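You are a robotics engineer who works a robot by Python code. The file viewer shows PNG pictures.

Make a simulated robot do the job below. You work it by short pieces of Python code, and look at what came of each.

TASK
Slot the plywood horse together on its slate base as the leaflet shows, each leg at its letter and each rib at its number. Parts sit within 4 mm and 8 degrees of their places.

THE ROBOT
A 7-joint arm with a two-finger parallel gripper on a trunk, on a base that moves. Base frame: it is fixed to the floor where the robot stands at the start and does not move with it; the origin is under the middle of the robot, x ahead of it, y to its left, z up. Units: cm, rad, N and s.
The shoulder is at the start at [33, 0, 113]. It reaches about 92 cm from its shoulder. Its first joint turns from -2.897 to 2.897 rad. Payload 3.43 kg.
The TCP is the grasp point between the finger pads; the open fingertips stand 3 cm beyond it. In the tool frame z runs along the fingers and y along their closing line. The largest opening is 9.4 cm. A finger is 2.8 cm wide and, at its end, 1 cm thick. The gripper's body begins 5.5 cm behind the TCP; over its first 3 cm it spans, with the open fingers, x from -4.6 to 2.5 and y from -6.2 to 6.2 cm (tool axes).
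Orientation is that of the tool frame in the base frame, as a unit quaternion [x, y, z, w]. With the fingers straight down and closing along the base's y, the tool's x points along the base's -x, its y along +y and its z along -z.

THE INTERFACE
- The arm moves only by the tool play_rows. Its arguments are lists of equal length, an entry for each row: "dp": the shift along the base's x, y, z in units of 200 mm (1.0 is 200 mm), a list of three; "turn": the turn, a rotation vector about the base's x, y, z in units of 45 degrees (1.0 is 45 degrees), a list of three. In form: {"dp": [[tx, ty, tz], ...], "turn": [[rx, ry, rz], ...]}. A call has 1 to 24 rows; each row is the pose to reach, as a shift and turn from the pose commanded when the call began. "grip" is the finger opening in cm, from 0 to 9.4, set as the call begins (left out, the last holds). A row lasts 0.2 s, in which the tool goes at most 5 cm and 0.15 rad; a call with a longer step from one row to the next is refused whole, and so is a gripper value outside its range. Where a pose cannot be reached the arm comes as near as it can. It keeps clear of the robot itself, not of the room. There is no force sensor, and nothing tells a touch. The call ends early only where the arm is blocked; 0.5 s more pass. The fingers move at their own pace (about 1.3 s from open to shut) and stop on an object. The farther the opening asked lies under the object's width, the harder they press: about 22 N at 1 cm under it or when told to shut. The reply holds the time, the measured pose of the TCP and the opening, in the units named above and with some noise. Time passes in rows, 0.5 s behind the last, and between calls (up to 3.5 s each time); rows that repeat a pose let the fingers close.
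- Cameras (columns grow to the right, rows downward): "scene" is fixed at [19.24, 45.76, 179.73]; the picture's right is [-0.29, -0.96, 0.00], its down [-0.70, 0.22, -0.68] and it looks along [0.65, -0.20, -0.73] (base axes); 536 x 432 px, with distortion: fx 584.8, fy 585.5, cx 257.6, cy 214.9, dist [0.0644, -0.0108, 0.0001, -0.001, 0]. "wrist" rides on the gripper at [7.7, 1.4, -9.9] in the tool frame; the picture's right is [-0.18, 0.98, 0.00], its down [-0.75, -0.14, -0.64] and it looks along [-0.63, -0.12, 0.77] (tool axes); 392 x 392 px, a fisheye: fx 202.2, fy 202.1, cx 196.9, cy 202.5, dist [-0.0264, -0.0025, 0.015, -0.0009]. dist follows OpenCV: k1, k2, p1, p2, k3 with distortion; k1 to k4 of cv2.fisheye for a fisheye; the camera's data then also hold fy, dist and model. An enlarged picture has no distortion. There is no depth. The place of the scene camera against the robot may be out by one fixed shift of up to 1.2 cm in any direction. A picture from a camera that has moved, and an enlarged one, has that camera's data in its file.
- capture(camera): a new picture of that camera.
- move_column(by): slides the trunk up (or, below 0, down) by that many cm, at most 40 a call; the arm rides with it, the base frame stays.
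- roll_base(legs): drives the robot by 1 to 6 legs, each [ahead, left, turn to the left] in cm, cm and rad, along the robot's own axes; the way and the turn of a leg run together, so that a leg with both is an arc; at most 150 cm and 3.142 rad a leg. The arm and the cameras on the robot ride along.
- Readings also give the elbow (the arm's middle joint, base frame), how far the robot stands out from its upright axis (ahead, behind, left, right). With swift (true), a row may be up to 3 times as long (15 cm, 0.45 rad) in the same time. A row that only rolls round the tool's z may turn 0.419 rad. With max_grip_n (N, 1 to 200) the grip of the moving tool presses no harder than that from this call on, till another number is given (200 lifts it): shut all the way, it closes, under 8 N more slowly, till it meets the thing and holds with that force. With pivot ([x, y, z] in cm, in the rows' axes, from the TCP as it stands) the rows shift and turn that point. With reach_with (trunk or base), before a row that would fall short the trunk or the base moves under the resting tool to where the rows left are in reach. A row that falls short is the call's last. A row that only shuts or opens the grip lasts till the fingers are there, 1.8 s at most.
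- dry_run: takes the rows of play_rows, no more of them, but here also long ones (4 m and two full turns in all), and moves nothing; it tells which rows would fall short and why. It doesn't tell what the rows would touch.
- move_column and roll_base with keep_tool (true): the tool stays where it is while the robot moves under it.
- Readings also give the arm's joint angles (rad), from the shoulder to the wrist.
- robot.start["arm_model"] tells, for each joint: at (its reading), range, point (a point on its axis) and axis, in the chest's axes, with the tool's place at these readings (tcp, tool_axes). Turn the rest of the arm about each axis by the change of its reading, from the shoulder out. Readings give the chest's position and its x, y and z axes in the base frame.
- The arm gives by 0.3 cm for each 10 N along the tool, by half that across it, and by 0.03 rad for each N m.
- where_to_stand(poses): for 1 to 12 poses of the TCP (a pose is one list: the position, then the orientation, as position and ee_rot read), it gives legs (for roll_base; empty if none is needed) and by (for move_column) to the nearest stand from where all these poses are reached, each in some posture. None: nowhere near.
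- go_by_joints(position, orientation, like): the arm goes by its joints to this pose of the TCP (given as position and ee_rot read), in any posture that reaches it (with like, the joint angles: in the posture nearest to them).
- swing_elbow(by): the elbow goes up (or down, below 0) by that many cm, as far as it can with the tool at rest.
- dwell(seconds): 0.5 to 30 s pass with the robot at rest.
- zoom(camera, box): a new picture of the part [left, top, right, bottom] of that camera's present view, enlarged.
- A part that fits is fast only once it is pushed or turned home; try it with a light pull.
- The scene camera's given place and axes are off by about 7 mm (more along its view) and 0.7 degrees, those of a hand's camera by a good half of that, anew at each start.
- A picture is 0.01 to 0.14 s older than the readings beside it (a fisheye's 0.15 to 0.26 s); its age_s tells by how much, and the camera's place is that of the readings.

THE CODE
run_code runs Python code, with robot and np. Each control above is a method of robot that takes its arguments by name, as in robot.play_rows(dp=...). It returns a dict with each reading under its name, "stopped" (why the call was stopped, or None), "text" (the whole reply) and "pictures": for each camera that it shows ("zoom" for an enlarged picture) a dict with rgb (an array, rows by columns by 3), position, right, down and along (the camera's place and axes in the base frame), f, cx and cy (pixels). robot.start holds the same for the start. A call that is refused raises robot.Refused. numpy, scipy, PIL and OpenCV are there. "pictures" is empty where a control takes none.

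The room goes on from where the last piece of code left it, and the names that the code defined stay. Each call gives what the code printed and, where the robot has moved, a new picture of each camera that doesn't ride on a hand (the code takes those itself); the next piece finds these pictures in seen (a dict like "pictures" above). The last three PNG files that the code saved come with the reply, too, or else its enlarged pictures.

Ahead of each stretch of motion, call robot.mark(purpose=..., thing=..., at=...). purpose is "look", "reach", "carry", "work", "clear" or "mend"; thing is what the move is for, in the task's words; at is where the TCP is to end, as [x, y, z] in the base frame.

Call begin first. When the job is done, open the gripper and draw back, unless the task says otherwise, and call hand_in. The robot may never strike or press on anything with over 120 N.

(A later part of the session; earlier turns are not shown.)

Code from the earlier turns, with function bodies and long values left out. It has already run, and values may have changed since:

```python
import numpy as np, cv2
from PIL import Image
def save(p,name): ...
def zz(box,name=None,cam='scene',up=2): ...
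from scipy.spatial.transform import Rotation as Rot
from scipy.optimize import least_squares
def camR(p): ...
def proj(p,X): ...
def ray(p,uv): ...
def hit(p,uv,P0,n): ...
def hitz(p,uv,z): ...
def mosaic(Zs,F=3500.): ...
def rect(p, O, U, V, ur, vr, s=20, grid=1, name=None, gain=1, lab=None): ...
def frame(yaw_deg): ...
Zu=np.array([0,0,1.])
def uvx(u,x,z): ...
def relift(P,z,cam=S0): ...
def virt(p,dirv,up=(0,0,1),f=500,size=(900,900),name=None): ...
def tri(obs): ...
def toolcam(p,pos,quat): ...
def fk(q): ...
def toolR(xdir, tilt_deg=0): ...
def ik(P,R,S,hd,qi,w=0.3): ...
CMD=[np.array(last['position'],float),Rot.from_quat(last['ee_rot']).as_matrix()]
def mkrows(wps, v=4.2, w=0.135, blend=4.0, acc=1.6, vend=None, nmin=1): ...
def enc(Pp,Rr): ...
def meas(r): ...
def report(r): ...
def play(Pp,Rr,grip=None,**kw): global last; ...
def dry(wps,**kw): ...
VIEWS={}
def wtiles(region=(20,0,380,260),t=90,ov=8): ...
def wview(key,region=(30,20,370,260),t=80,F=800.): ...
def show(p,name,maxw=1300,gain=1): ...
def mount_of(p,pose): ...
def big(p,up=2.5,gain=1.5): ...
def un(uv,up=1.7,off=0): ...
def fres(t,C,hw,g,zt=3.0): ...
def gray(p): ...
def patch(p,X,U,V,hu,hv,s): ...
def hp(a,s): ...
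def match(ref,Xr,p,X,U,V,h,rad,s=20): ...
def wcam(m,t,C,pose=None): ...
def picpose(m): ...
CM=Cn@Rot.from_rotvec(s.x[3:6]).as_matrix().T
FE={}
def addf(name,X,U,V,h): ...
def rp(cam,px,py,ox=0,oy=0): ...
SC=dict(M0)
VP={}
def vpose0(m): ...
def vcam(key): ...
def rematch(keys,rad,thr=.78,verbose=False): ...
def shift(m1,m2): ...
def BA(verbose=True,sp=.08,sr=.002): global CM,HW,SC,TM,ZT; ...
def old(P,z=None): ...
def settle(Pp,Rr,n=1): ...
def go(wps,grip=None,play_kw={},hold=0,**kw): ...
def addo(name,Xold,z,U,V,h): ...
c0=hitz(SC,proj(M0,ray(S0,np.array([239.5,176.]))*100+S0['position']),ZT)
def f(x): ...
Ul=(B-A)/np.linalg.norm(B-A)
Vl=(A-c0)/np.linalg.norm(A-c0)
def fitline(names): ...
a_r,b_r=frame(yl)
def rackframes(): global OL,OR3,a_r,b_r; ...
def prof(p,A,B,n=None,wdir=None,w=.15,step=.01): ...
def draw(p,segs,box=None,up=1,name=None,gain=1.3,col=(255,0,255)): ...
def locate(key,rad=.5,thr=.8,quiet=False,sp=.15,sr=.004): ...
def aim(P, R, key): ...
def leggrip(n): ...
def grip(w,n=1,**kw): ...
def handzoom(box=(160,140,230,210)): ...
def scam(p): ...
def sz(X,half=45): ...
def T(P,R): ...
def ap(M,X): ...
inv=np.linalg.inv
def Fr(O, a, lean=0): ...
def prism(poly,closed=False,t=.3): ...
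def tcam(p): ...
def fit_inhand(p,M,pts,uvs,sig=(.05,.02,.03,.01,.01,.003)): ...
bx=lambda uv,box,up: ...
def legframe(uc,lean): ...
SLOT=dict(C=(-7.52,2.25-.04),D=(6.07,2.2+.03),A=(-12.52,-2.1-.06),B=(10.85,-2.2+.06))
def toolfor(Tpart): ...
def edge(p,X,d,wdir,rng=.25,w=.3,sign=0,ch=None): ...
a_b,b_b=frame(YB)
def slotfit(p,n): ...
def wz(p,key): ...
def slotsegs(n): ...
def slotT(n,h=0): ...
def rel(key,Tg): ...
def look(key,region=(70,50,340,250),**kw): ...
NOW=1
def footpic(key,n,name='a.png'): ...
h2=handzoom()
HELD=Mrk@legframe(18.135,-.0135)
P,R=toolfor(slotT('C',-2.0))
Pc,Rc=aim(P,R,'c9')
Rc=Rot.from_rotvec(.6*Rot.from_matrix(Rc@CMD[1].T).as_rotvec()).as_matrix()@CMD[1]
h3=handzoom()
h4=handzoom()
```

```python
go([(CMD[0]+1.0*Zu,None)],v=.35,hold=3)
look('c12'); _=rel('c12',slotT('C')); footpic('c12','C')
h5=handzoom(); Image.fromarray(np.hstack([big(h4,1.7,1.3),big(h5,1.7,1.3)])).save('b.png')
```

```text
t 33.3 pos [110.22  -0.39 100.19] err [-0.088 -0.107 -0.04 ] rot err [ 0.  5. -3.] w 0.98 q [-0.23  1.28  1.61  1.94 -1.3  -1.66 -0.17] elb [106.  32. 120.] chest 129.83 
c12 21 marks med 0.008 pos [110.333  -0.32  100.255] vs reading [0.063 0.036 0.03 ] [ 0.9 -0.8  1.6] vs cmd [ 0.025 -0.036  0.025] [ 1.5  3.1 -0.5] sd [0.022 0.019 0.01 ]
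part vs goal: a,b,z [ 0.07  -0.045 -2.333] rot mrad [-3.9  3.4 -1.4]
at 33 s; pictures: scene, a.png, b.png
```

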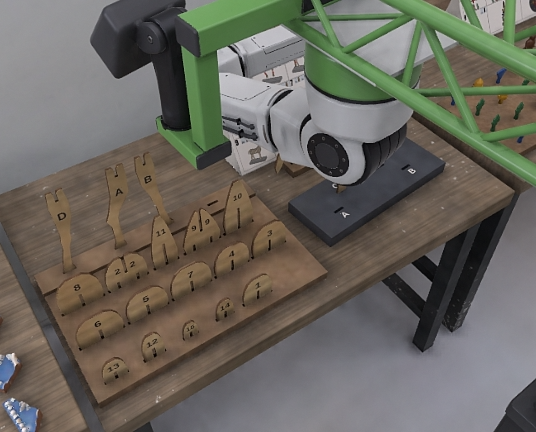

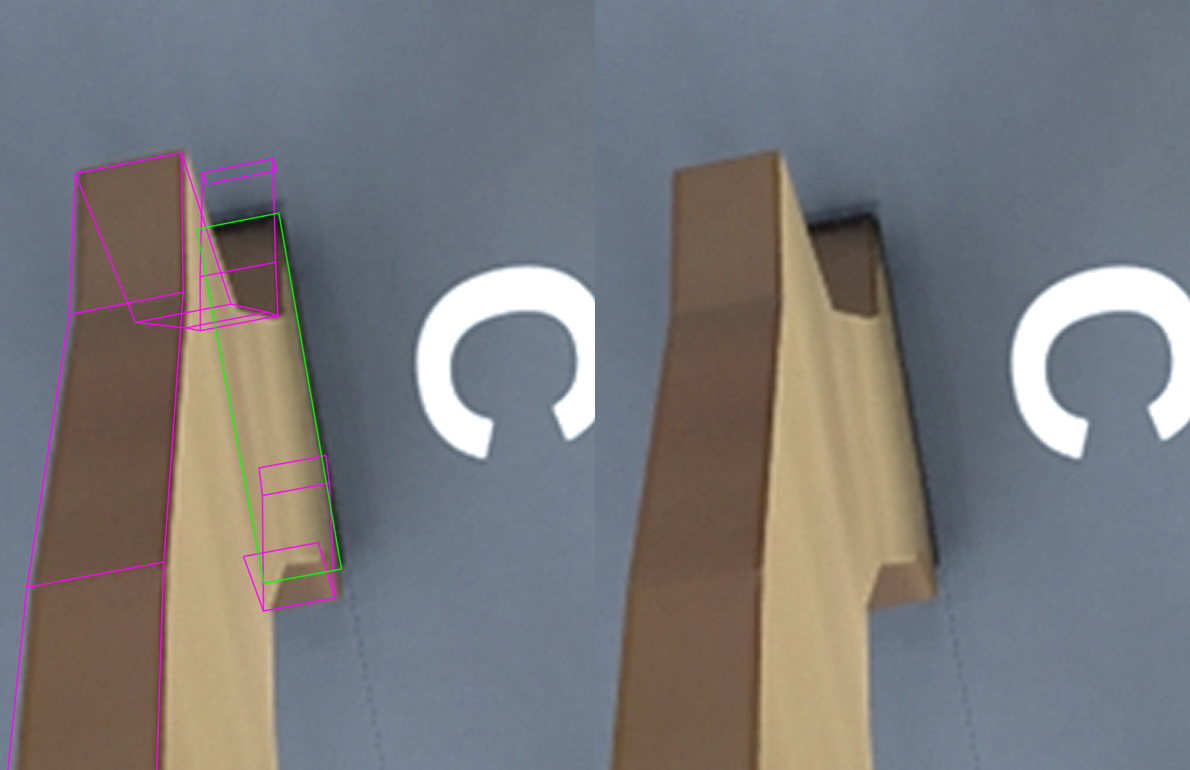

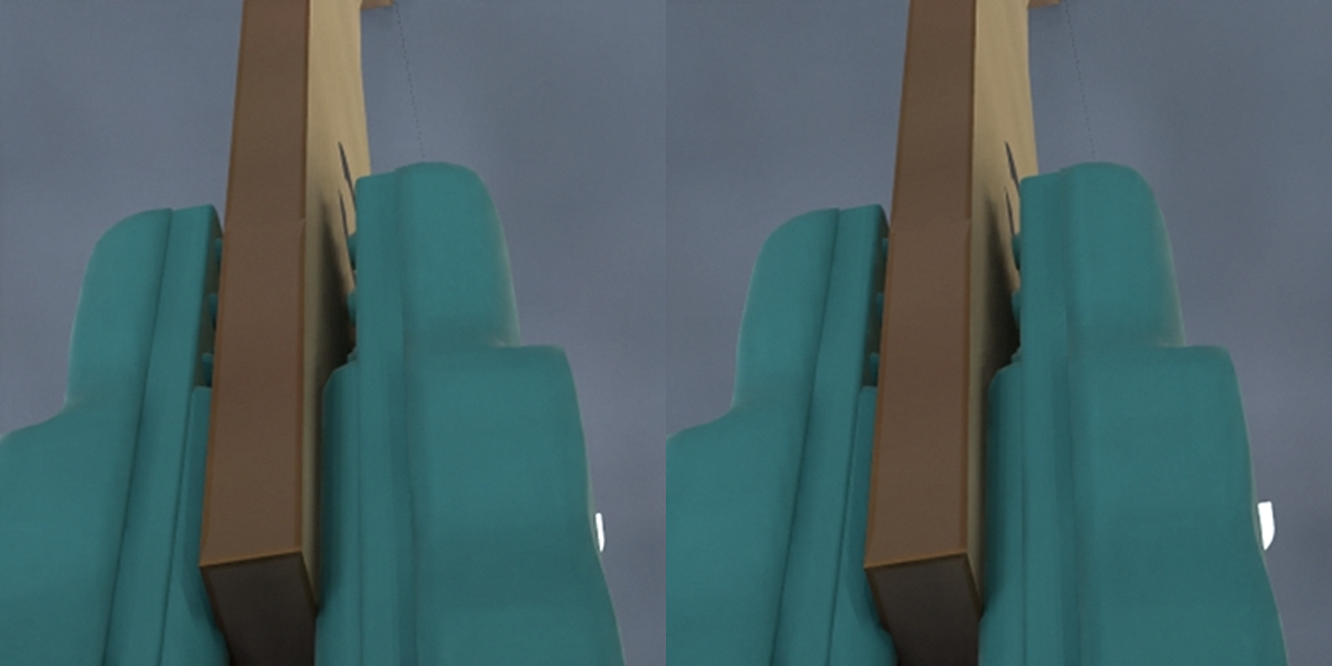

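```python
def wzoomat(X,key,half=33):
    full=VIEWS[key]['full']; c=vcam(key); q=dict(full)
    for k in('position','right','down','along'): q[k]=c[k]
    u,v=proj(q,X); b=[int(np.clip(u-half,0,392-2*half)),int(np.clip(v-half,0,392-2*half))]; b+=[b[0]+2*half,b[1]+2*half]
    return wz(robot.zoom(camera='wrist',box=b)['pictures']['zoom'],key)
XA=slotT('A')[:3,3]; ps=[wzoomat(XA,'c12',20) for i in range(8)]; p=ps[0]; p['rgb']=np.mean([x['rgb'] for x in ps],0); print(p['f'])
uv=proj(p,XA); box=(uv[0]-70,uv[1]-150,uv[0]+70,uv[1]+150)
segs=slotsegs('A')+[(slotsegs('A')[0][0]-d*Zu,c) for d,c in((2.57,(255,0,0)),(3.4,(0,0,255)))]
Image.fromarray(np.hstack([draw(p,segs,box,3,gain=5),draw(p,[],box,3,gain=5)])).save('a.png')
b=rect(SC,c0,Ul,Vl,(29,41),(18,26),s=100,grid=0,name='b.png')
```

```text
1410.7
at 33 s; pictures: a.png, b.png
```

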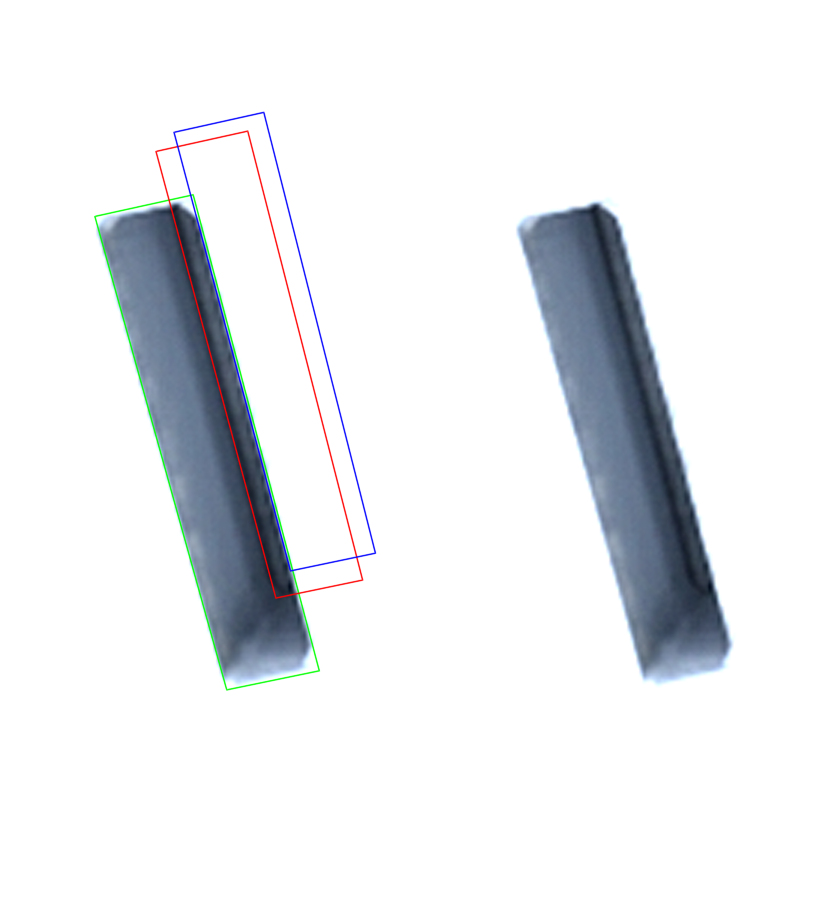

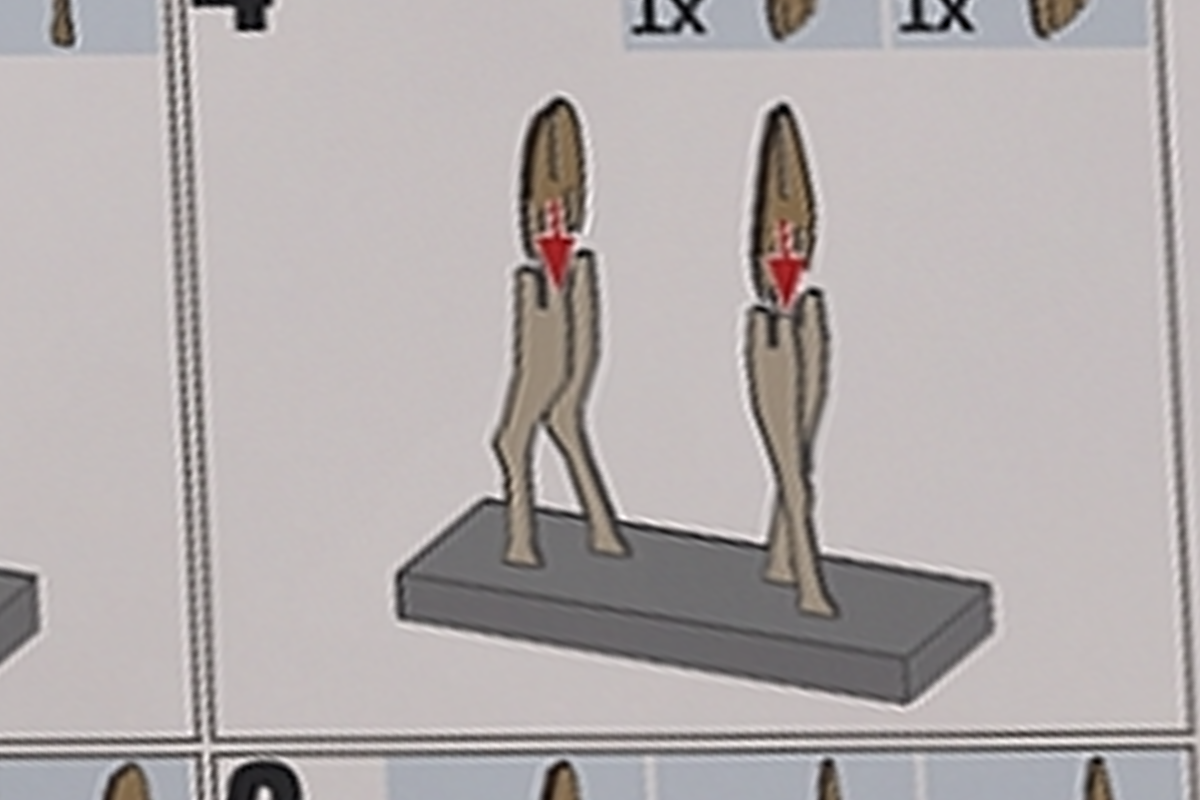

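```python
z0=CMD[0].copy()
go([(z0-1.15*Zu,None)],v=.35,hold=2)
look('c13'); _=rel('c13',slotT('C')); h6=handzoom()
zc=VP['c13'][0][2]
go([(np.r_[CMD[0][:2],zc+.17],None)],v=.3,hold=3)
look('c14'); _=rel('c14',slotT('C')); h7=handzoom()
Image.fromarray(np.hstack([big(h6,1.7,1.3),big(h7,1.7,1.3)])).save('b.png')
```

```text
t 34.5 pos [110.15  -0.33  99.73] err [-0.158 -0.047  0.65 ] rot err [-9. -1. -2.] w 0.98 q [-0.24  1.27  1.61  1.95 -1.28 -1.65 -0.17] elb [106.  32. 119.] chest 129.85 
c13 21 marks med 0.007 pos [110.277  -0.212  99.806] vs reading [0.103 0.047 0.066] [ 0.3 -0.6  0.1] vs cmd [-0.031  0.072  0.726] [-8.4 -2.1 -1.8] sd [0.022 0.018 0.01 ]
part vs goal: a,b,z [ 0.204 -0.035 -2.756] rot mrad [-2.8 -7.7 -2.7]
t 35.8 pos [110.16  -0.32  99.85] err [-0.148 -0.037 -0.126] rot err [-3.  0. -2.] w 0.98 q [-0.23  1.27  1.61  1.95 -1.28 -1.65 -0.17] elb [106.  32. 119.] chest 129.83 
c14 22 marks med 0.008 pos [110.319  -0.301  99.979] vs reading [0.145 0.017 0.016] [ 1.  -1.2 -0.9] vs cmd [ 0.011 -0.018  0.003] [-2.8 -1.6 -2.8] sd [0.022 0.019 0.009]
part vs goal: a,b,z [ 0.18   0.006 -2.596] rot mrad [-1.2 -2.4 -3.7]
at 36 s; pictures: scene, b.png
```

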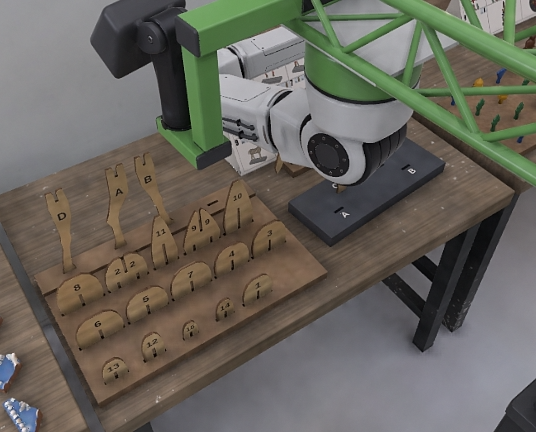

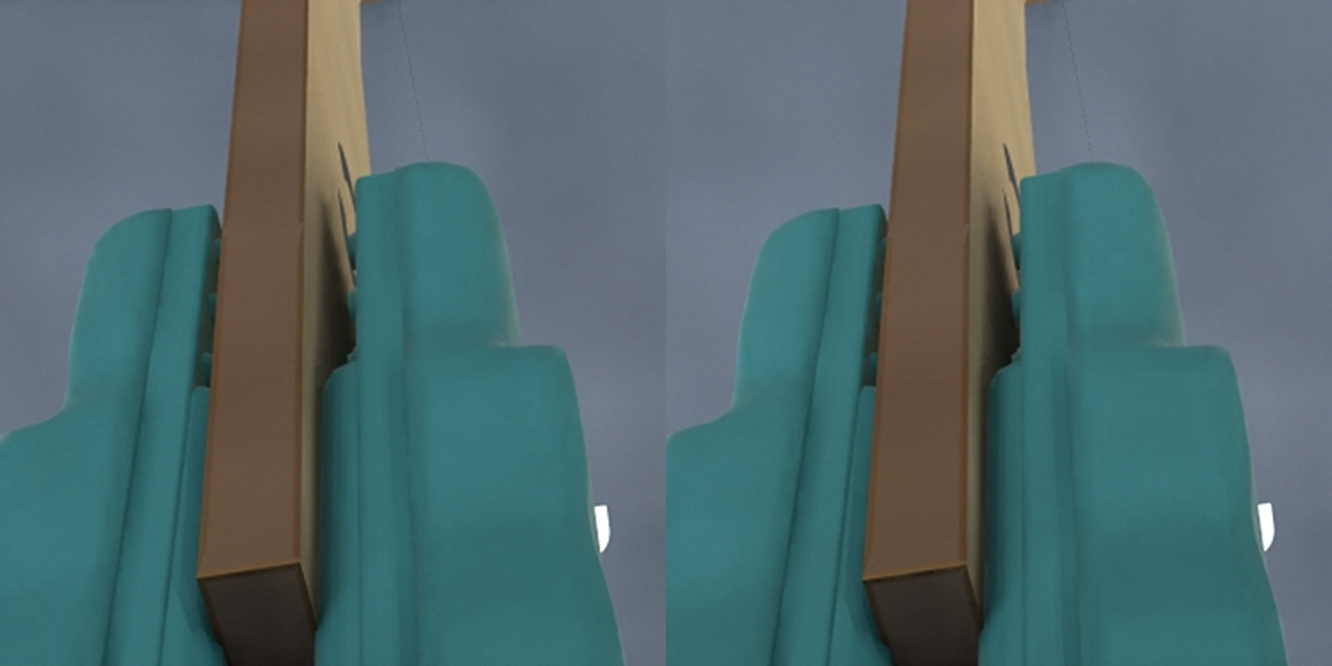

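```python
go([(CMD[0]-.35*Zu,None)],v=.3)
robot.mark(purpose='clear',thing='leg C',at=[110.3,-0.3,107])
grip(2.0)
look('c15'); footpic('c15','C'); h8=handzoom()
Image.fromarray(np.hstack([big(h7,1.7,1.3),big(h8,1.7,1.3)])).save('b.png')
```

```text
t 36.7 pos [110.12  -0.41  99.65] err [-0.188 -0.127  0.024] rot err [-3. -2. -2.] w 0.98 q [-0.23  1.27  1.61  1.95 -1.28 -1.65 -0.17] elb [106.  32. 119.] chest 129.84 
t 37.4 pos [110.29  -0.21  99.49] err [-0.018  0.073 -0.136] rot err [-3. -2. -2.] w 1.97 q [-0.23  1.27  1.61  1.95 -1.28 -1.65 -0.17] elb [106.  32. 119.] chest 129.82 
c15 21 marks med 0.008 pos [110.288  -0.227  99.782] vs reading [0.026 0.001 0.184] [-0.4 -0.9 -0.3] vs cmd [-0.02   0.056  0.157] [-4.  -2.8 -1.9] sd [0.022 0.018 0.01 ]
at 37 s; pictures: scene, a.png, b.png
```

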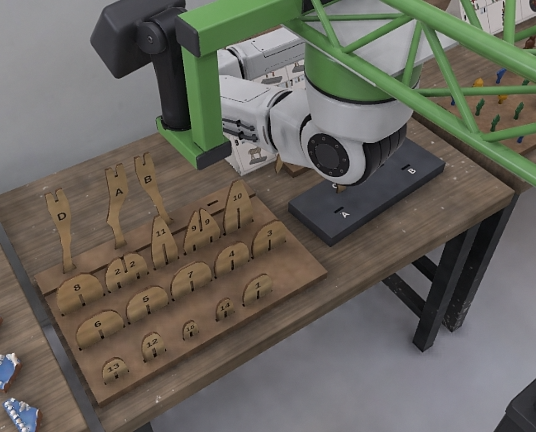

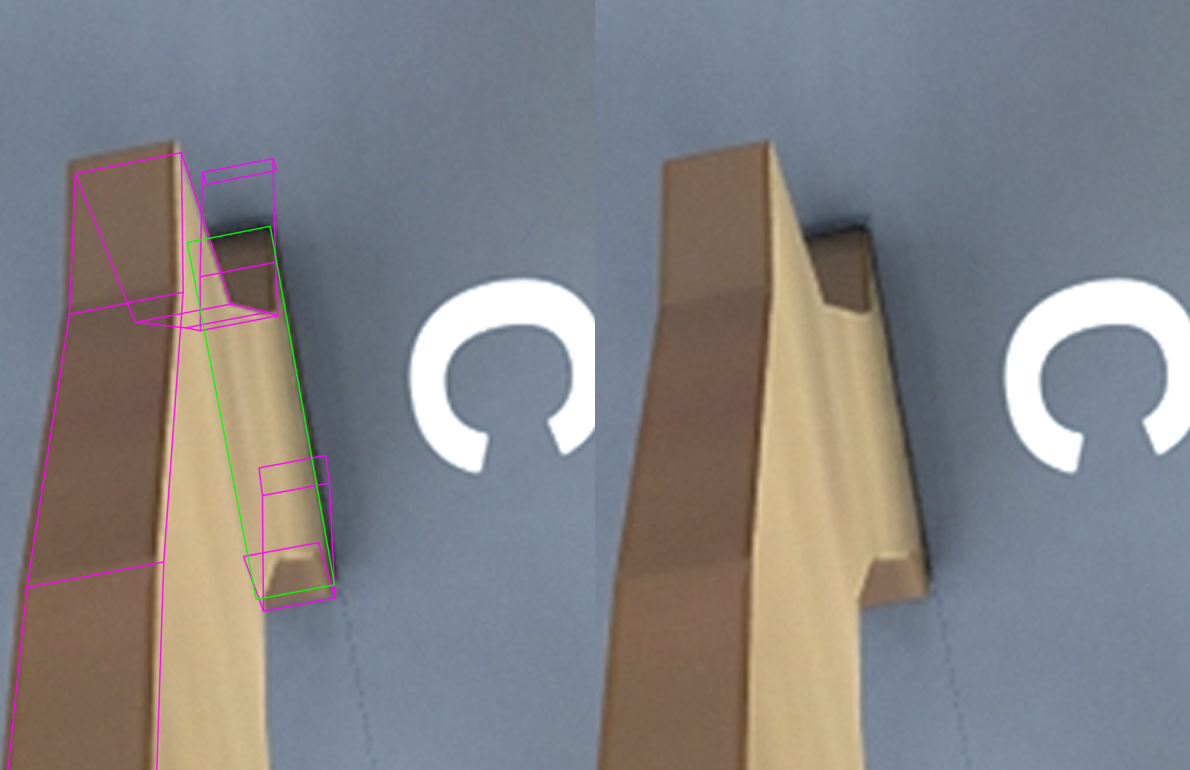

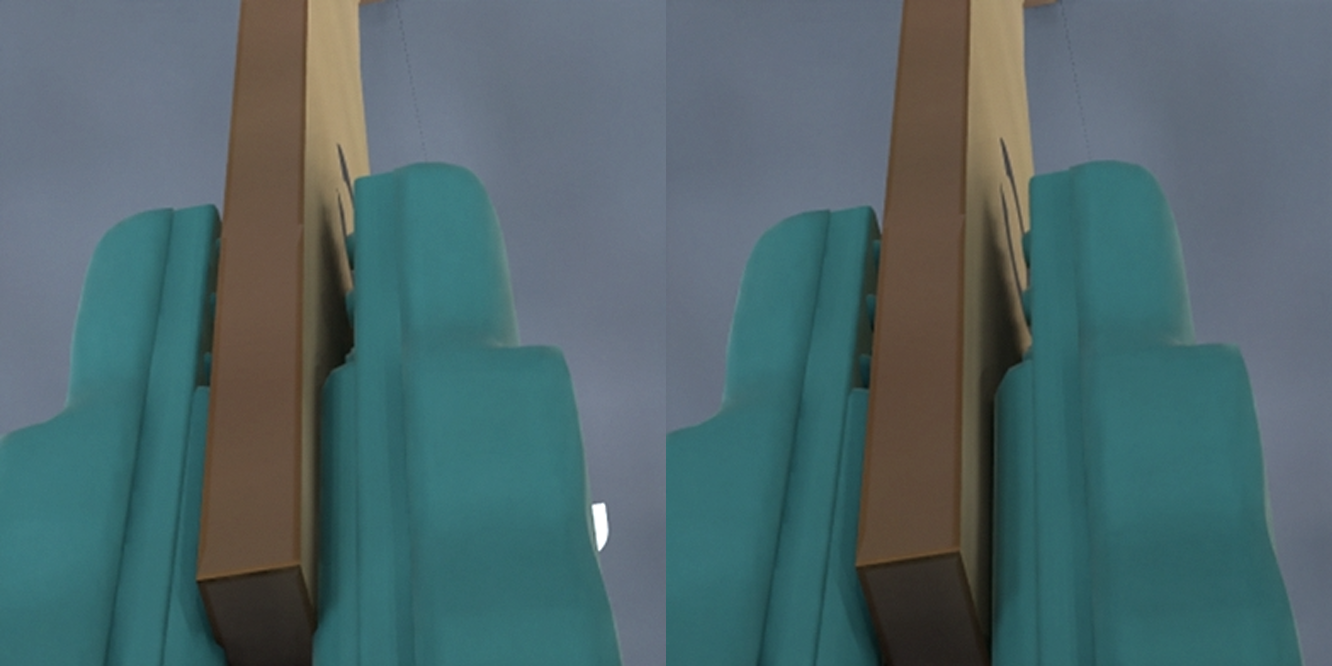

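```python
from scipy.ndimage import gaussian_filter1d
def refine_poly(p,O,a,poly,rng=.12,fixed=()):
    # poly clockwise (left side up, right side down); refine each side by a line fit on the face colour
    poly=np.array(poly,float); lines=[]
    for i in range(len(poly)-1):
        A,B=poly[i],poly[i+1]; L=np.linalg.norm(B-A); d=(B-A)/L; n=np.array([-d[1],d[0]])
        if i in fixed or L<.25: lines.append((A,d)); continue
        k=max(int(L/.4),2) if L>.9 else 1; ts=(np.arange(k)+.5)/k*(L*.7)+L*.15; w=min(.2,L*.3)
        e=np.array([edge(p,O+(A+t*d)[0]*a+(A+t*d)[1]*Zu,n[0]*a+n[1]*Zu,d[0]*a+d[1]*Zu,rng,w,-1,(.3,1,-.9)) for t in ts])
        if k>=3:
            c=np.polyfit(ts,e,1); ok=np.abs(e-np.polyval(c,ts))<.03
            if ok.sum()>=3: c=np.polyfit(ts[ok],e[ok],1)
        else: c=[0,e.mean()]
        A2=A+c[1]*n;B2=B+np.polyval(c,L)*n; lines.append((A2,(B2-A2)/np.linalg.norm(B2-A2)))
    out=[]
    for i,V in enumerate(poly):
        ls=[lines[j] for j in(i-1,i) if 0<=j<len(lines)]; N=np.array([[-d[1],d[0]] for A,d in ls]); r=np.array([n@(A-V) for n,(A,d) in zip(N,ls)])
        out.append(V+np.linalg.solve(N.T@N+.004*np.eye(2),N.T@r))
    return np.array(out)
px=lambda L:[(-21+x/32,27-y/32) for x,y in L]
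rough=dict(
D=px([(57,764),(57,750),(74,714),(77,672),(111,541),(115,479),(124,416),(122,286),(119,157),(132,43),(162,43),(172,61),(172,126),(192,126),(192,61),(203,43),(233,43),(245,157),(232,286),(189,416),(184,479),(156,541),(133,672),(131,714),(146,750),(146,764)]),
A=px([(441,764),(441,750),(459,714),(459,672),(462,541),(435,477),(463,418),(504,286),(515,157),(521,42),(558,42),(569,61),(569,126),(589,126),(589,61),(599,43),(637,43),(641,157),(632,286),(540,416),(517,479),(513,541),(515,672),(516,714),(530,750),(530,764)]),
B=px([(804,541),(786,479),(773,416),(726,286),(713,157),(724,43),(756,43),(767,61),(767,126),(787,126),(787,61),(797,42),(827,42),(840,157),(835,286),(838,416),(855,477),(848,541),(871,672),(881,714),(912,750),(913,764)]),
C=px([(1208,764),(1208,750),(1210,714),(1195,672),(1150,539),(1103,478),(1108,418),(1101,286),(1103,157),(1108,43),(1146,43),(1156,61),(1157,126),(1177,126),(1176,61),(1186,42),(1223,42),(1231,157),(1228,286),(1185,416),(1185,479),(1202,541),(1250,672),(1266,714),(1295,750),(1295,764)]))
LP={n:refine_poly(SC,OL,a_r,rough[n]) for n in rough}
im=rect(SC,OL,a_r,Zu,(-21,21),(1,27),s=32,grid=0)
for n,P in LP.items():
    cv2.polylines(im,[(np.c_[(P[:,0]+21)*32,(27-P[:,1])*32]*16).astype(np.int32)],False,(255,0,255),1,cv2.LINE_AA,4); print(n,P.round(2).tolist())
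Image.fromarray(im).save('a.png')
```

```text
D [[-19.22, 3.12], [-19.22, 3.47], [-18.72, 4.67], [-18.6, 6.06], [-17.54, 10.03], [-17.43, 12.04], [-17.13, 13.9], [-17.15, 18.08], [-17.33, 22.09], [-16.89, 25.67], [-15.93, 25.67], [-15.61, 25.1], [-15.64, 23.05], [-15.01, 23.05], [-14.98, 25.09], [-14.65, 25.64], [-13.69, 25.64], [-13.34, 22.06], [-13.77, 18.09], [-15.13, 13.93], [-15.22, 12.11], [-16.14, 10.1], [-16.8, 6.07], [-16.93, 4.68], [-16.43, 3.48], [-16.43, 3.12]]
A [[-7.22, 3.12], [-7.22, 3.5], [-6.69, 4.68], [-6.63, 6.02], [-6.58, 10.09], [-7.41, 12.1], [-6.56, 13.94], [-5.29, 18.08], [-4.97, 22.1], [-4.72, 25.68], [-3.57, 25.68], [-3.25, 25.13], [-3.26, 23.06], [-2.64, 23.06], [-2.61, 25.07], [-2.29, 25.65], [-1.12, 25.65], [-0.97, 22.11], [-1.28, 18.11], [-4.2, 13.91], [-4.81, 12.1], [-4.98, 10.09], [-4.85, 6.21], [-4.91, 4.73], [-4.48, 3.6], [-4.48, 3.12]]
B [[4.11, 10.09], [3.52, 12.14], [3.18, 13.9], [1.69, 18.06], [1.27, 22.07], [1.62, 25.66], [2.58, 25.66], [2.91, 25.12], [2.95, 23.08], [3.57, 23.08], [3.54, 25.1], [3.86, 25.7], [4.82, 25.7], [5.27, 22.17], [5.09, 18.06], [5.18, 13.91], [5.69, 12.22], [5.49, 10.13], [6.25, 6.05], [6.59, 4.73], [7.46, 3.61], [7.5, 3.12]]
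C [[16.71, 3.12], [16.72, 3.48], [16.79, 4.74], [16.39, 6.05], [14.96, 10.14], [13.43, 12.11], [13.61, 13.85], [13.39, 18.03], [13.46, 22.09], [13.62, 25.66], [14.8, 25.66], [15.11, 25.1], [15.14, 23.08], [15.76, 23.08], [15.74, 25.11], [16.05, 25.7], [17.21, 25.7], [17.46, 22.11], [17.38, 18.14], [16.01, 13.95], [16.03, 12.11], [16.54, 10.25], [18.19, 5.98], [18.59, 4.79], [19.44, 3.65], [19.44, 3.12]]
at 37 s; pictures: a.png
```

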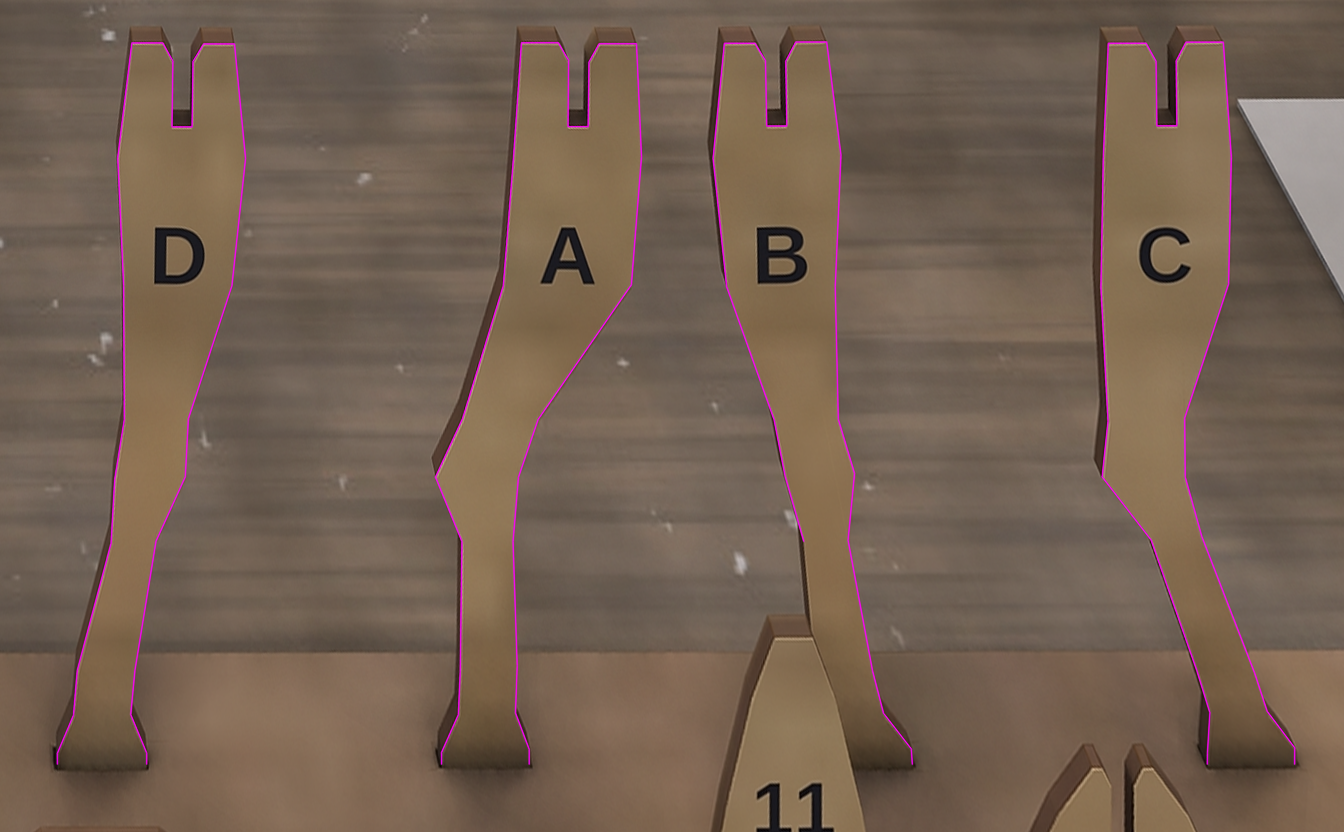

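```python
from matplotlib.path import Path as MPath
```

```text
Traceback (most recent call last):
  File "code52", line 2, in <module>
    from matplotlib.path import Path as MPath
ModuleNotFoundError: No module named 'matplotlib'
at 37 s; pictures: none, as the robot has not moved
```

```python
class Part:
    def __init__(s,name,poly,t=.3):
        s.name=name; s.poly=np.array(poly,float); s.t=t; s.lo=s.poly.min(0)-.3; sz_=((s.poly.max(0)+.3-s.lo)*100).astype(int)
        m=np.zeros((sz_[1],sz_[0]),np.uint8); cv2.fillPoly(m,[((s.poly-s.lo)*1600).astype(np.int32)],1,8,4); s.mask=cv2.erode(m,np.ones((5,5),np.uint8))
        P=s.poly;Q=np.roll(P,-1,0); E=[]
        for A,B in zip(P,Q):
            for y in(-t,t): E.append(([A[0],y,A[1]],[B[0],y,B[1]],0))
            E.append(([A[0],-t,A[1]],[A[0],t,A[1]],1))
        s.E=E
    def blocks(s,M,o,X):
        Mi=inv(M); o=ap(Mi,o); X=ap(Mi,X); d=o-X; t=s.t-.015
        dy=np.where(np.abs(d[:,1])<1e-6,1e-6,d[:,1]); t0=(-t-X[:,1])/dy; t1=(t-X[:,1])/dy; a=np.clip(np.minimum(t0,t1),0,1); b=np.clip(np.maximum(t0,t1),0,1)
        tt=a[:,None]+(b-a)[:,None]*np.linspace(0,1,40); Y=X[:,None]+tt[...,None]*d[:,None]; ij=((Y[...,[0,2]]-s.lo)*100).astype(int)
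        ok=(ij[...,0]>=0)&(ij[...,1]>=0)&(ij[...,0]<s.mask.shape[1])&(ij[...,1]<s.mask.shape[0])
        ins=np.where(ok,s.mask[np.clip(ij[...,1],0,s.mask.shape[0]-1),np.clip(ij[...,0],0,s.mask.shape[1]-1)],0)
        return (ins.any(1))&(b>a)
    def samples(s,step=.15,sel=None):
        X=[];D=[];C=[]
        for A,B,c in s.E:
            A,B=np.array(A),np.array(B); L=np.linalg.norm(B-A)
            if L<.2: continue
            n=max(int(L/step),2); t=(np.arange(n)+.5)/n*(1-min(.16/L,.4))+min(.08/L,.2); X.append(A+t[:,None]*(B-A)); D.append(np.tile((B-A)/L,(n,1))); C+= [c]*n
        X,D,C=np.vstack(X),np.vstack(D),np.array(C)
        if sel is not None: k=sel(X); X,D,C=X[k],D[k],C[k]
        return X,D,C
def tealmask(p):
    if 'teal' not in p:
        r,g,b=[p['rgb'][...,i].astype(int) for i in range(3)]
        m=((g-r>22)&(g-b>-14))|(p['rgb'].max(2)==0); m=cv2.morphologyEx(m.astype(np.uint8),cv2.MORPH_OPEN,np.ones((3,3),np.uint8)); p['teal']=cv2.dilate(m,np.ones((13,13),np.uint8))
    return p['teal']
def bodyhides(p,X):
    # the gripper's body hides everything beyond this plane in the wrist camera
    if np.linalg.norm(np.asarray(p['position'])-SC['position'])<3: return np.zeros(len(X),bool)
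    d=((X-p['position'])@camR(p).T)@CM; return -d[:,0]>1.13*d[:,2]
def edgeobs(p,part,M,rad,occ=(),sel=None,step=.15,gmin=3.):
    X,D,C=part.samples(step,sel); W=ap(M,X); o=np.asarray(p['position'],float)
    vis=~part.blocks(M,o,W)&~bodyhides(p,W)&((W-o)@p['along']>2)
    for q,Mq in occ: vis&=~q.blocks(Mq,o,W)
    uv=proj(p,W); H_,W_=p['rgb'].shape[:2]; vis&=(uv[:,0]>rad+4)&(uv[:,1]>rad+4)&(uv[:,0]<W_-rad-4)&(uv[:,1]<H_-rad-4)
    X,D,C,W,uv=X[vis],D[vis],C[vis],W[vis],uv[vis]
    if len(X)==0: return X,uv,uv,np.zeros(0)
    k=tealmask(p)[uv[:,1].astype(int),uv[:,0].astype(int)]==0; X,D,C,W,uv=X[k],D[k],C[k],W[k],uv[k]
    if len(X)==0: return X,uv,uv,np.zeros(0)
    t=proj(p,W+.01*D@M[:3,:3].T)-uv; t/=np.linalg.norm(t,axis=1,keepdims=True)+1e-12; n=np.c_[-t[:,1],t[:,0]]
    s=np.arange(-rad-3,rad+3.01,.25); S=uv[:,None,None]+s[None,:,None,None]*n[:,None,None]+np.arange(-2,3)[None,None,:,None]*t[:,None,None]
    if 'f32' not in p: p['f32']=p['rgb'].astype(np.float32)
    S2=S.reshape(len(X),-1,2).astype(np.float32); I=cv2.remap(p['f32'],S2[...,0],S2[...,1],cv2.INTER_LINEAR).reshape(len(X),len(s),5,3).mean(2)
    g=np.linalg.norm(gaussian_filter1d(I,3.5,axis=1,order=1),axis=2)*4; gw=g*np.exp(-.5*(s/(rad*.9))**2); gw[:,np.abs(s)>rad]=0
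    pk=(g>=np.roll(g,1,1))&(g>=np.roll(g,-1,1)); i=(gw*pk).argmax(1); r=np.arange(len(X)); gm=(g*pk*(np.abs(s)<=rad))[r,i]; ok=gm>gmin
    return X[ok],(uv+s[i][:,None]*n)[ok],n[ok],np.minimum(gm[ok]/10,1)*np.where(C[ok]==1,1.3,1)
def efit(ps,part,M,piv,sig,rads=(7,4,2.5,2),occ=(),sel=None,quiet=False,step=.15):
    # correction: shift and turn about piv, in the part's own axes; sig = prior (a,b,z,ra,rb,rz)
    if not isinstance(ps,list): ps=[ps]
    piv=np.asarray(piv,float); sig=np.array(sig,float)
    def Mx(x): R=Rot.from_rotvec(x[3:]).as_matrix(); return M@T(x[:3]+piv-R@piv,R)
    x=np.zeros(6)
    for rad in rads:
        O=[edgeobs(p,part,Mx(x),rad,occ,sel,step) for p in ps]
        def res(x): return np.concatenate([((proj(p,ap(Mx(x),X))-uv)*n).sum(1) for p,(X,uv,n,w) in zip(ps,O)])
        w=np.concatenate([o[3] for o in O]); c=max(rad/4,.6)
        def f(x):
            e=res(x); return np.r_[np.sign(e)*np.sqrt(np.log1p((e/c)**2))*w*.7,x/sig]
        s=least_squares(f,x,x_scale=sig); x=s.x
    e=res(x); sd=np.sqrt(np.diag(np.linalg.inv(s.jac.T@s.jac)))
    if not quiet: print('fit',part.name,len(e),'pts med %.2f px'%(np.median(np.abs(e)) if len(e) else -1),'d',x[:3],(x[3:]*1000).round(1),'sd',sd[:3],(sd[3:]*1000).round(1))
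    return Mx(x)
def overlay(p,items,X=None,half=150,up=2.2,box=None,gain=1.4,both=False):
    if box is None: c=proj(p,X); box=(c[0]-half,c[1]-half,c[0]+half,c[1]+half)
    im=draw(p,[],box,up,gain=gain); raw=im.copy(); o=np.asarray(p['position'],float)
    for part,M in items:
        Xs,D,C=part.samples(.12); W=ap(M,Xs); vis=(W-o)@p['along']>2
        for q,Mq in items: vis&=~q.blocks(Mq,o,W)
        for u in (proj(p,W[vis])-box[:2])*up:
            if abs(u).max()<5000: cv2.circle(im,(int(u[0]*16),int(u[1]*16)),14,(255,0,255),-1,cv2.LINE_AA,4)
    return np.hstack([im,raw]) if both else im
def sv(name,*ims):
    h=max(i.shape[0] for i in ims); Image.fromarray(np.hstack([np.pad(i,((0,h-i.shape[0]),(0,0),(0,0))) for i in ims])).save(name)
HOOF=dict(D=-17.825,A=-5.85,B=6.115,C=18.085); LEAN=dict(D=.0137,A=.0137,B=-.0137,C=-.0137); PARTS={}; RACK={}; POSE={}
for n,P in LP.items():
    Ml=legframe(HOOF[n]-LEAN[n]*2.7,LEAN[n]); RACK[n]=Fr(OL+.3*b_r-.03*Zu,a_r)@T([0,0,.03],np.eye(3))@Ml
    Q=ap(inv(Ml),np.c_[P[:,0],0*P[:,0],P[:,1]])[:,[0,2]]
    Q=np.vstack([[(-1.12,4.1),(-1.3,5.45)],Q[:-2]]) if n=='B' else Q[2:-2]
    PARTS[n]=Part(n,np.vstack([[(-1.2,0),(-1.375,.24),(-1.375,2.92)],Q,[(1.375,2.92),(1.375,.24),(1.2,0)]]))
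def wtile(key,region=(150,90,250,230),t=64,F=1200.):
    return wz(mosaic(wtiles(region,t),F),key)
robot.mark(purpose='clear',thing='leg C',at=[110.3,-0.3,107.5])
p=wtile('c15')
POSE['C']=efit(p,PARTS['C'],slotT('C',-2.56),(0,0,1.3),(.03,.02,.05,.01,.01,.005),sel=lambda X:X[:,2]>2.8,rads=(12,7,4,2.5,2))
print(inv(slotT('C'))@POSE['C'])
sv('a.png',overlay(p,[(PARTS['C'],POSE['C'])],box=(150,100,450,560),up=2.2))
```

```text
fit C 336 pts med 0.25 px d [-0.046  0.036  0.078] [-0.9 -0.6 -0.5] sd [0.005 0.004 0.019] [0.3 0.5 1.1]
[[ 1.     0.    -0.001 -0.045]
 [-0.     1.     0.001  0.035]
 [ 0.001 -0.001  1.    -2.482]
 [ 0.     0.     0.     1.   ]]
at 37 s; pictures: a.png
```

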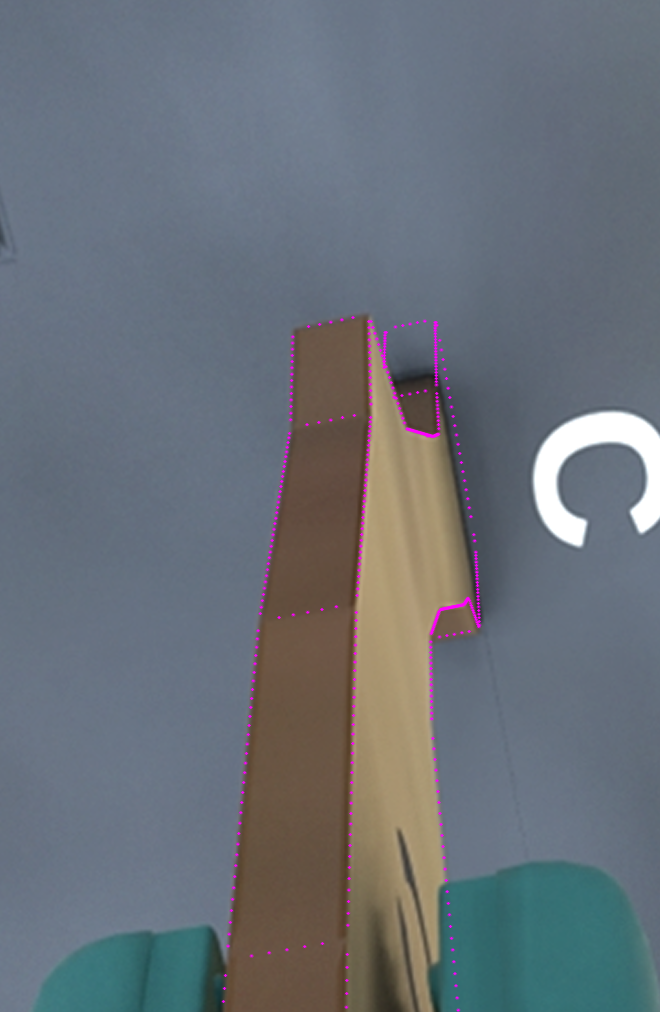

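```python
for n in SLOT: SLOT[n]=(SLOT[n][0]-.02,SLOT[n][1]+.025)
LH=25.05
def legtop(n): P=PARTS[n].poly; k=np.argsort(np.abs(P[:,1]-22.45))[:2]; return P[k,0].mean()
print({n:legtop(n) for n in 'ABCD'})
def leggrip(n): return ap(RACK[n],[legtop(n),0,LH-3.0])
Rleg=toolR(-a_r); G=leggrip('D'); up=lambda P,z:np.r_[np.asarray(P)[:2],z]
robot.mark(purpose='clear',thing='leg C',at=[110.3,-0.3,109])
wp=[(up(CMD[0],109),None,2.5),(up(G,109),Rleg),(up(G,105.5),Rleg,2)]
dry(wp)
Pp,Rr=mkrows(wp+[(G,Rleg,1.5)],blend=2.5); print(len(Pp))
robot.mark(purpose='reach',thing='leg D',at=G.round(1).tolist())
go(wp,blend=2.5,hold=2)
look('d1')
p=wtile('d1'); M=efit(p,PARTS['D'],RACK['D'],(0,0,1.3),(.03,.03,.05,.01,.01,.005),sel=lambda X:X[:,2]>2.8,rads=(12,7,4,2.5,2))
sv('a.png',overlay(p,[(PARTS['D'],M)],box=(50,0,550,800),up=1.3))
```

```text
{'A': np.float64(2.6299598638857695), 'B': np.float64(-2.584188043205024), 'C': np.float64(-2.363728844430062), 'D': np.float64(2.22856143556814)}
22 rows: every row is in reach
26
t 42.3 pos [107.32  60.74 105.65] err [0.054 0.103 0.15 ] rot err [-2.  1. -1.] w 1.97 q [-1.3   1.39  1.43  1.34 -1.36 -1.67  1.61] elb [ 75.  53. 124.] chest 130.2 
d1 12 marks med 0.006 pos [107.16   60.778 105.725] vs reading [-0.098 -0.026 -0.011] [-1.   2.8 -0.5] vs cmd [-0.106  0.141  0.225] [-1.6  5.3  1.3] sd [0.045 0.057 0.048]
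fit D 508 pts med 0.24 px d [-0.037 -0.04  -0.013] [0.2 3.1 1.5] sd [0.011 0.003 0.022] [0.2 0.7 0.8]
at 42 s; pictures: scene, a.png
```

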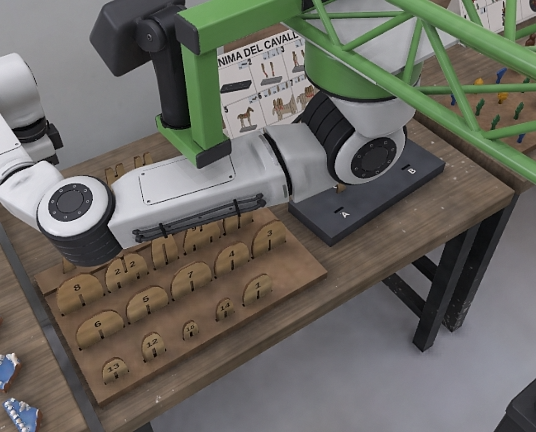

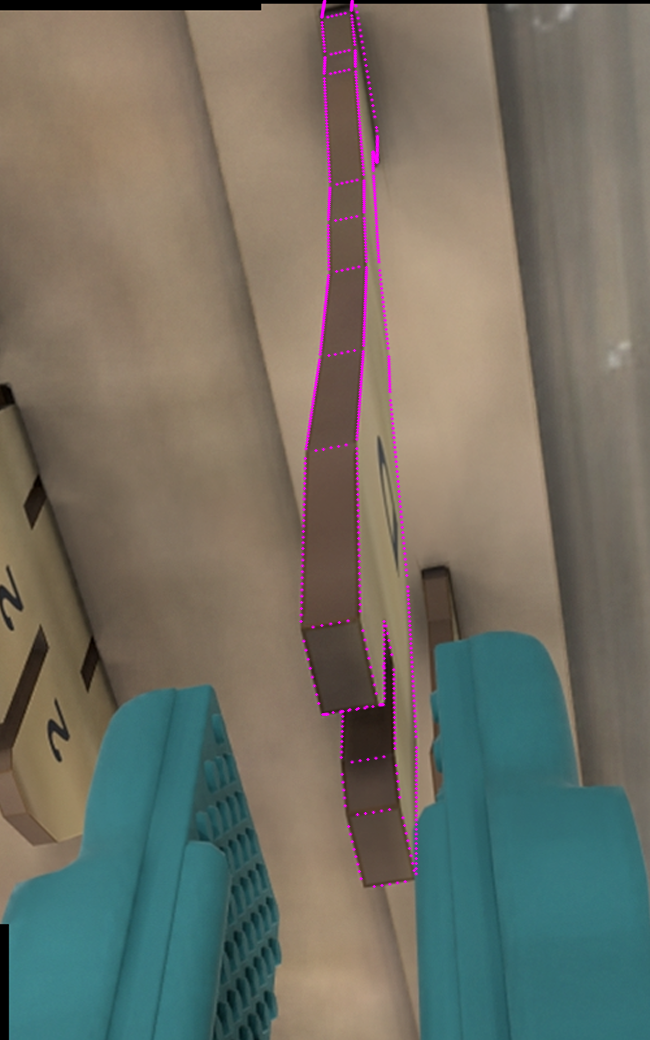

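```python
RACK['D']=M
def pick_leg(n,key):
    global HELD,NOW
    G=leggrip(n); Pv,Rv=VP[key]; Pc,Rc=VIEWS[key]['cmd']
    go([(G+.5*(Pc-Pv),Rleg)],v=2.2)
    grip(0)
    look(n+'g'); Tt=T(*VP[n+'g']); NOW+=1; FE['leg'+n]['gone']=NOW
    HELD=inv(Tt)@RACK[n]; HELD=refit_held(n,sel=lambda X:X[:,2]>2.8,rads=(14,8,4,2.5,2)); print(HELD[:3])
def refit_held(n,sel=None,rads=(7,4,2.5,2),region=(150,75,250,235),sig=(.05,.08,.05,.01,.005,.005),occ=()):
    global PH
    PH=tcam(mosaic(wtiles(region,64),1200.)); piv=ap(inv(HELD),[0,0,-1])
    return efit(PH,PARTS[n],HELD,piv,sig,sel=sel,rads=rads,occ=occ)
pick_leg('D','d1')
lane=lambda u,z:up(OL+u*a_r-4.3*b_r,z)
P,R=toolfor(slotT('D',.45)); z=CMD[0][2]+5.3
wp=[(up(CMD[0],z),None,2.0),(lane(-12,z),None),(lane(24,z),None),([116,0,z],R),(up(P,z),R),(P,R,1.0)]
dry(wp,blend=2.2)
sv('a.png',overlay(PH,[(PARTS['D'],HELD)],box=(50,0,550,900),up=1.2))
```

```text
t 44.1 pos [107.15  60.37  98.55] err [-0.138 -0.158 -0.081] rot err [-2.  4.  2.] w 1.97 q [-1.31  1.3   1.51  1.32 -1.3  -1.57  1.62] elb [ 75.  52. 120.] chest 129.98 
t 45.1 pos [107.07  60.39  98.76] err [-0.218 -0.138  0.129] rot err [ 2. -7.  1.] w 1.0 q [-1.31  1.3   1.5   1.33 -1.29 -1.56  1.62] elb [ 75.  52. 120.] chest 129.98 
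Dg 12 marks med 0.004 pos [107.078  60.39   98.7  ] vs reading [-0.028  0.047 -0.043] [-1.1  3.7 -0.2] vs cmd [-0.21  -0.138  0.069] [ 1.4 -1.8  1.3] sd [0.028 0.046 0.043]
fit D 341 pts med 0.06 px d [-0.01  -0.202  0.002] [ 8.3 -0.1  1.4] sd [0.017 0.005 0.023] [0.3 1.  1.3]
[[-1.     0.001 -0.016  2.745]
 [ 0.002  1.    -0.006  0.153]
 [ 0.016 -0.006 -1.    21.964]]
26 rows: every row is in reach
at 45 s; pictures: scene, a.png
```

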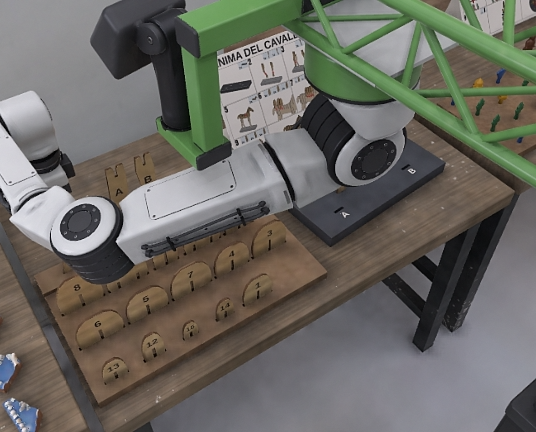

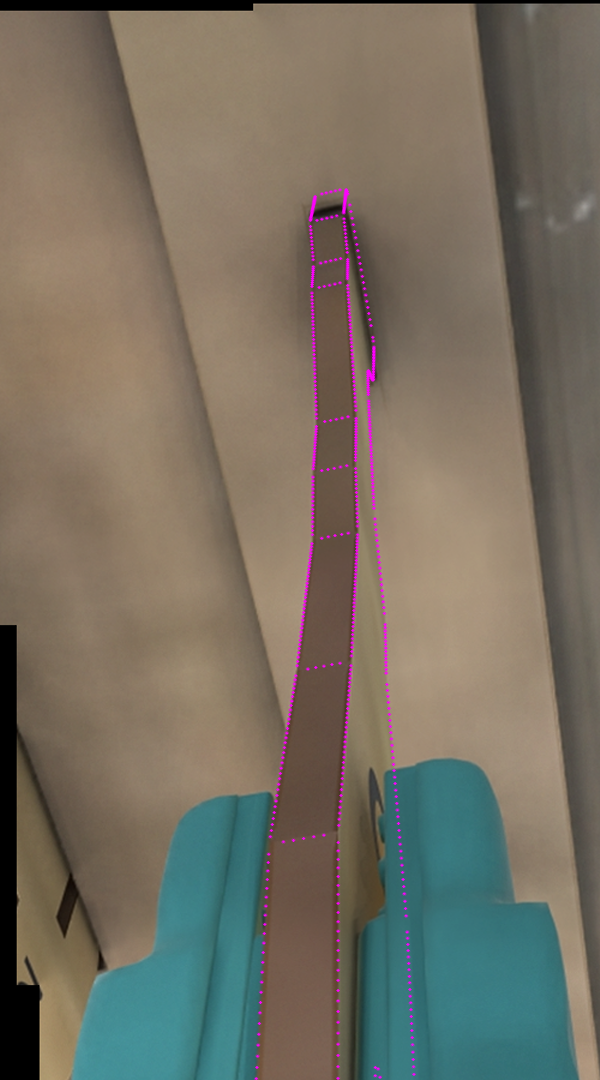

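```python
def straighten(H):
    # a free plate lines up with the pads: keep only its in-plane pose
    x=H[:3,0].copy(); x[1]=0; x/=np.linalg.norm(x); y=np.array([0,np.sign(H[1,1]),0]); O=H[:3,3].copy(); O[1]=0.0
    return T(O,np.stack([x,y,np.cross(x,y)],1))
HELD=straighten(HELD)
P,R=toolfor(slotT('D',.6)); z=CMD[0][2]+5.3
robot.mark(purpose='carry',thing='leg D',at=P.round(1).tolist())
wp=[(up(CMD[0],z),None,2.2),(lane(-12,z),None,4.6),(lane(24,z),None,4.6),([116,0,z+.5],R,4.6),(up(P,z+.5),R),(P,R,1.2)]
print(len(mkrows(wp,blend=2.2,acc=2)[0]))
go(wp,blend=2.2,acc=2)
last=robot.dwell(seconds=.5)
look('d2'); HELD=refit_held('D',rads=(10,6,4,2.5,2)); _=rel('d2',slotT('D'))
def slotpic(key,n,name='a.png'):
    p=wz(PH,key); X=slotT(n)[:3,3]; c=proj(p,X); box=(c[0]-70,c[1]-100,c[0]+70,c[1]+120)
    a=overlay(p,[(PARTS[n],T(*VP[key])@HELD)],box=box,up=4,gain=1.6); uv=(proj(p,slotsegs(n)[0][0])-box[:2])*4; cv2.polylines(a,[(uv*16).astype(np.int32)],False,(0,255,0),1,cv2.LINE_AA,4)
    sv(name,a,draw(p,[],box,4,gain=1.6))
slotpic('d2','D'); show(VIEWS['d2'],'b.png')
```

```text
24
t 50.3 pos [116.9  -17.36 102.38] err [-0.158 -0.176  0.222] rot err [-1. -0. -2.] w 0.99 q [ 0.26  1.29  1.41  1.42 -1.26 -1.66 -0.1 ] elb [111.  15. 120.] chest 130.04 
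d2 23 marks med 0.006 pos [117.079 -17.171 102.398] vs reading [0.176 0.126 0.007] [1.4 0.  1.5] vs cmd [0.021 0.013 0.239] [-0.5  0.5 -0.1] sd [0.029 0.022 0.013]
fit D 434 pts med 0.02 px d [-0.014  0.016  0.02 ] [-0.7 -2.2  4.3] sd [0.016 0.004 0.021] [0.2 0.7 1. ]
part vs goal: a,b,z [ 0.04  -0.     0.853] rot mrad [-1.4 -2.5  4.2]
at 51 s; pictures: scene, a.png, b.png
```

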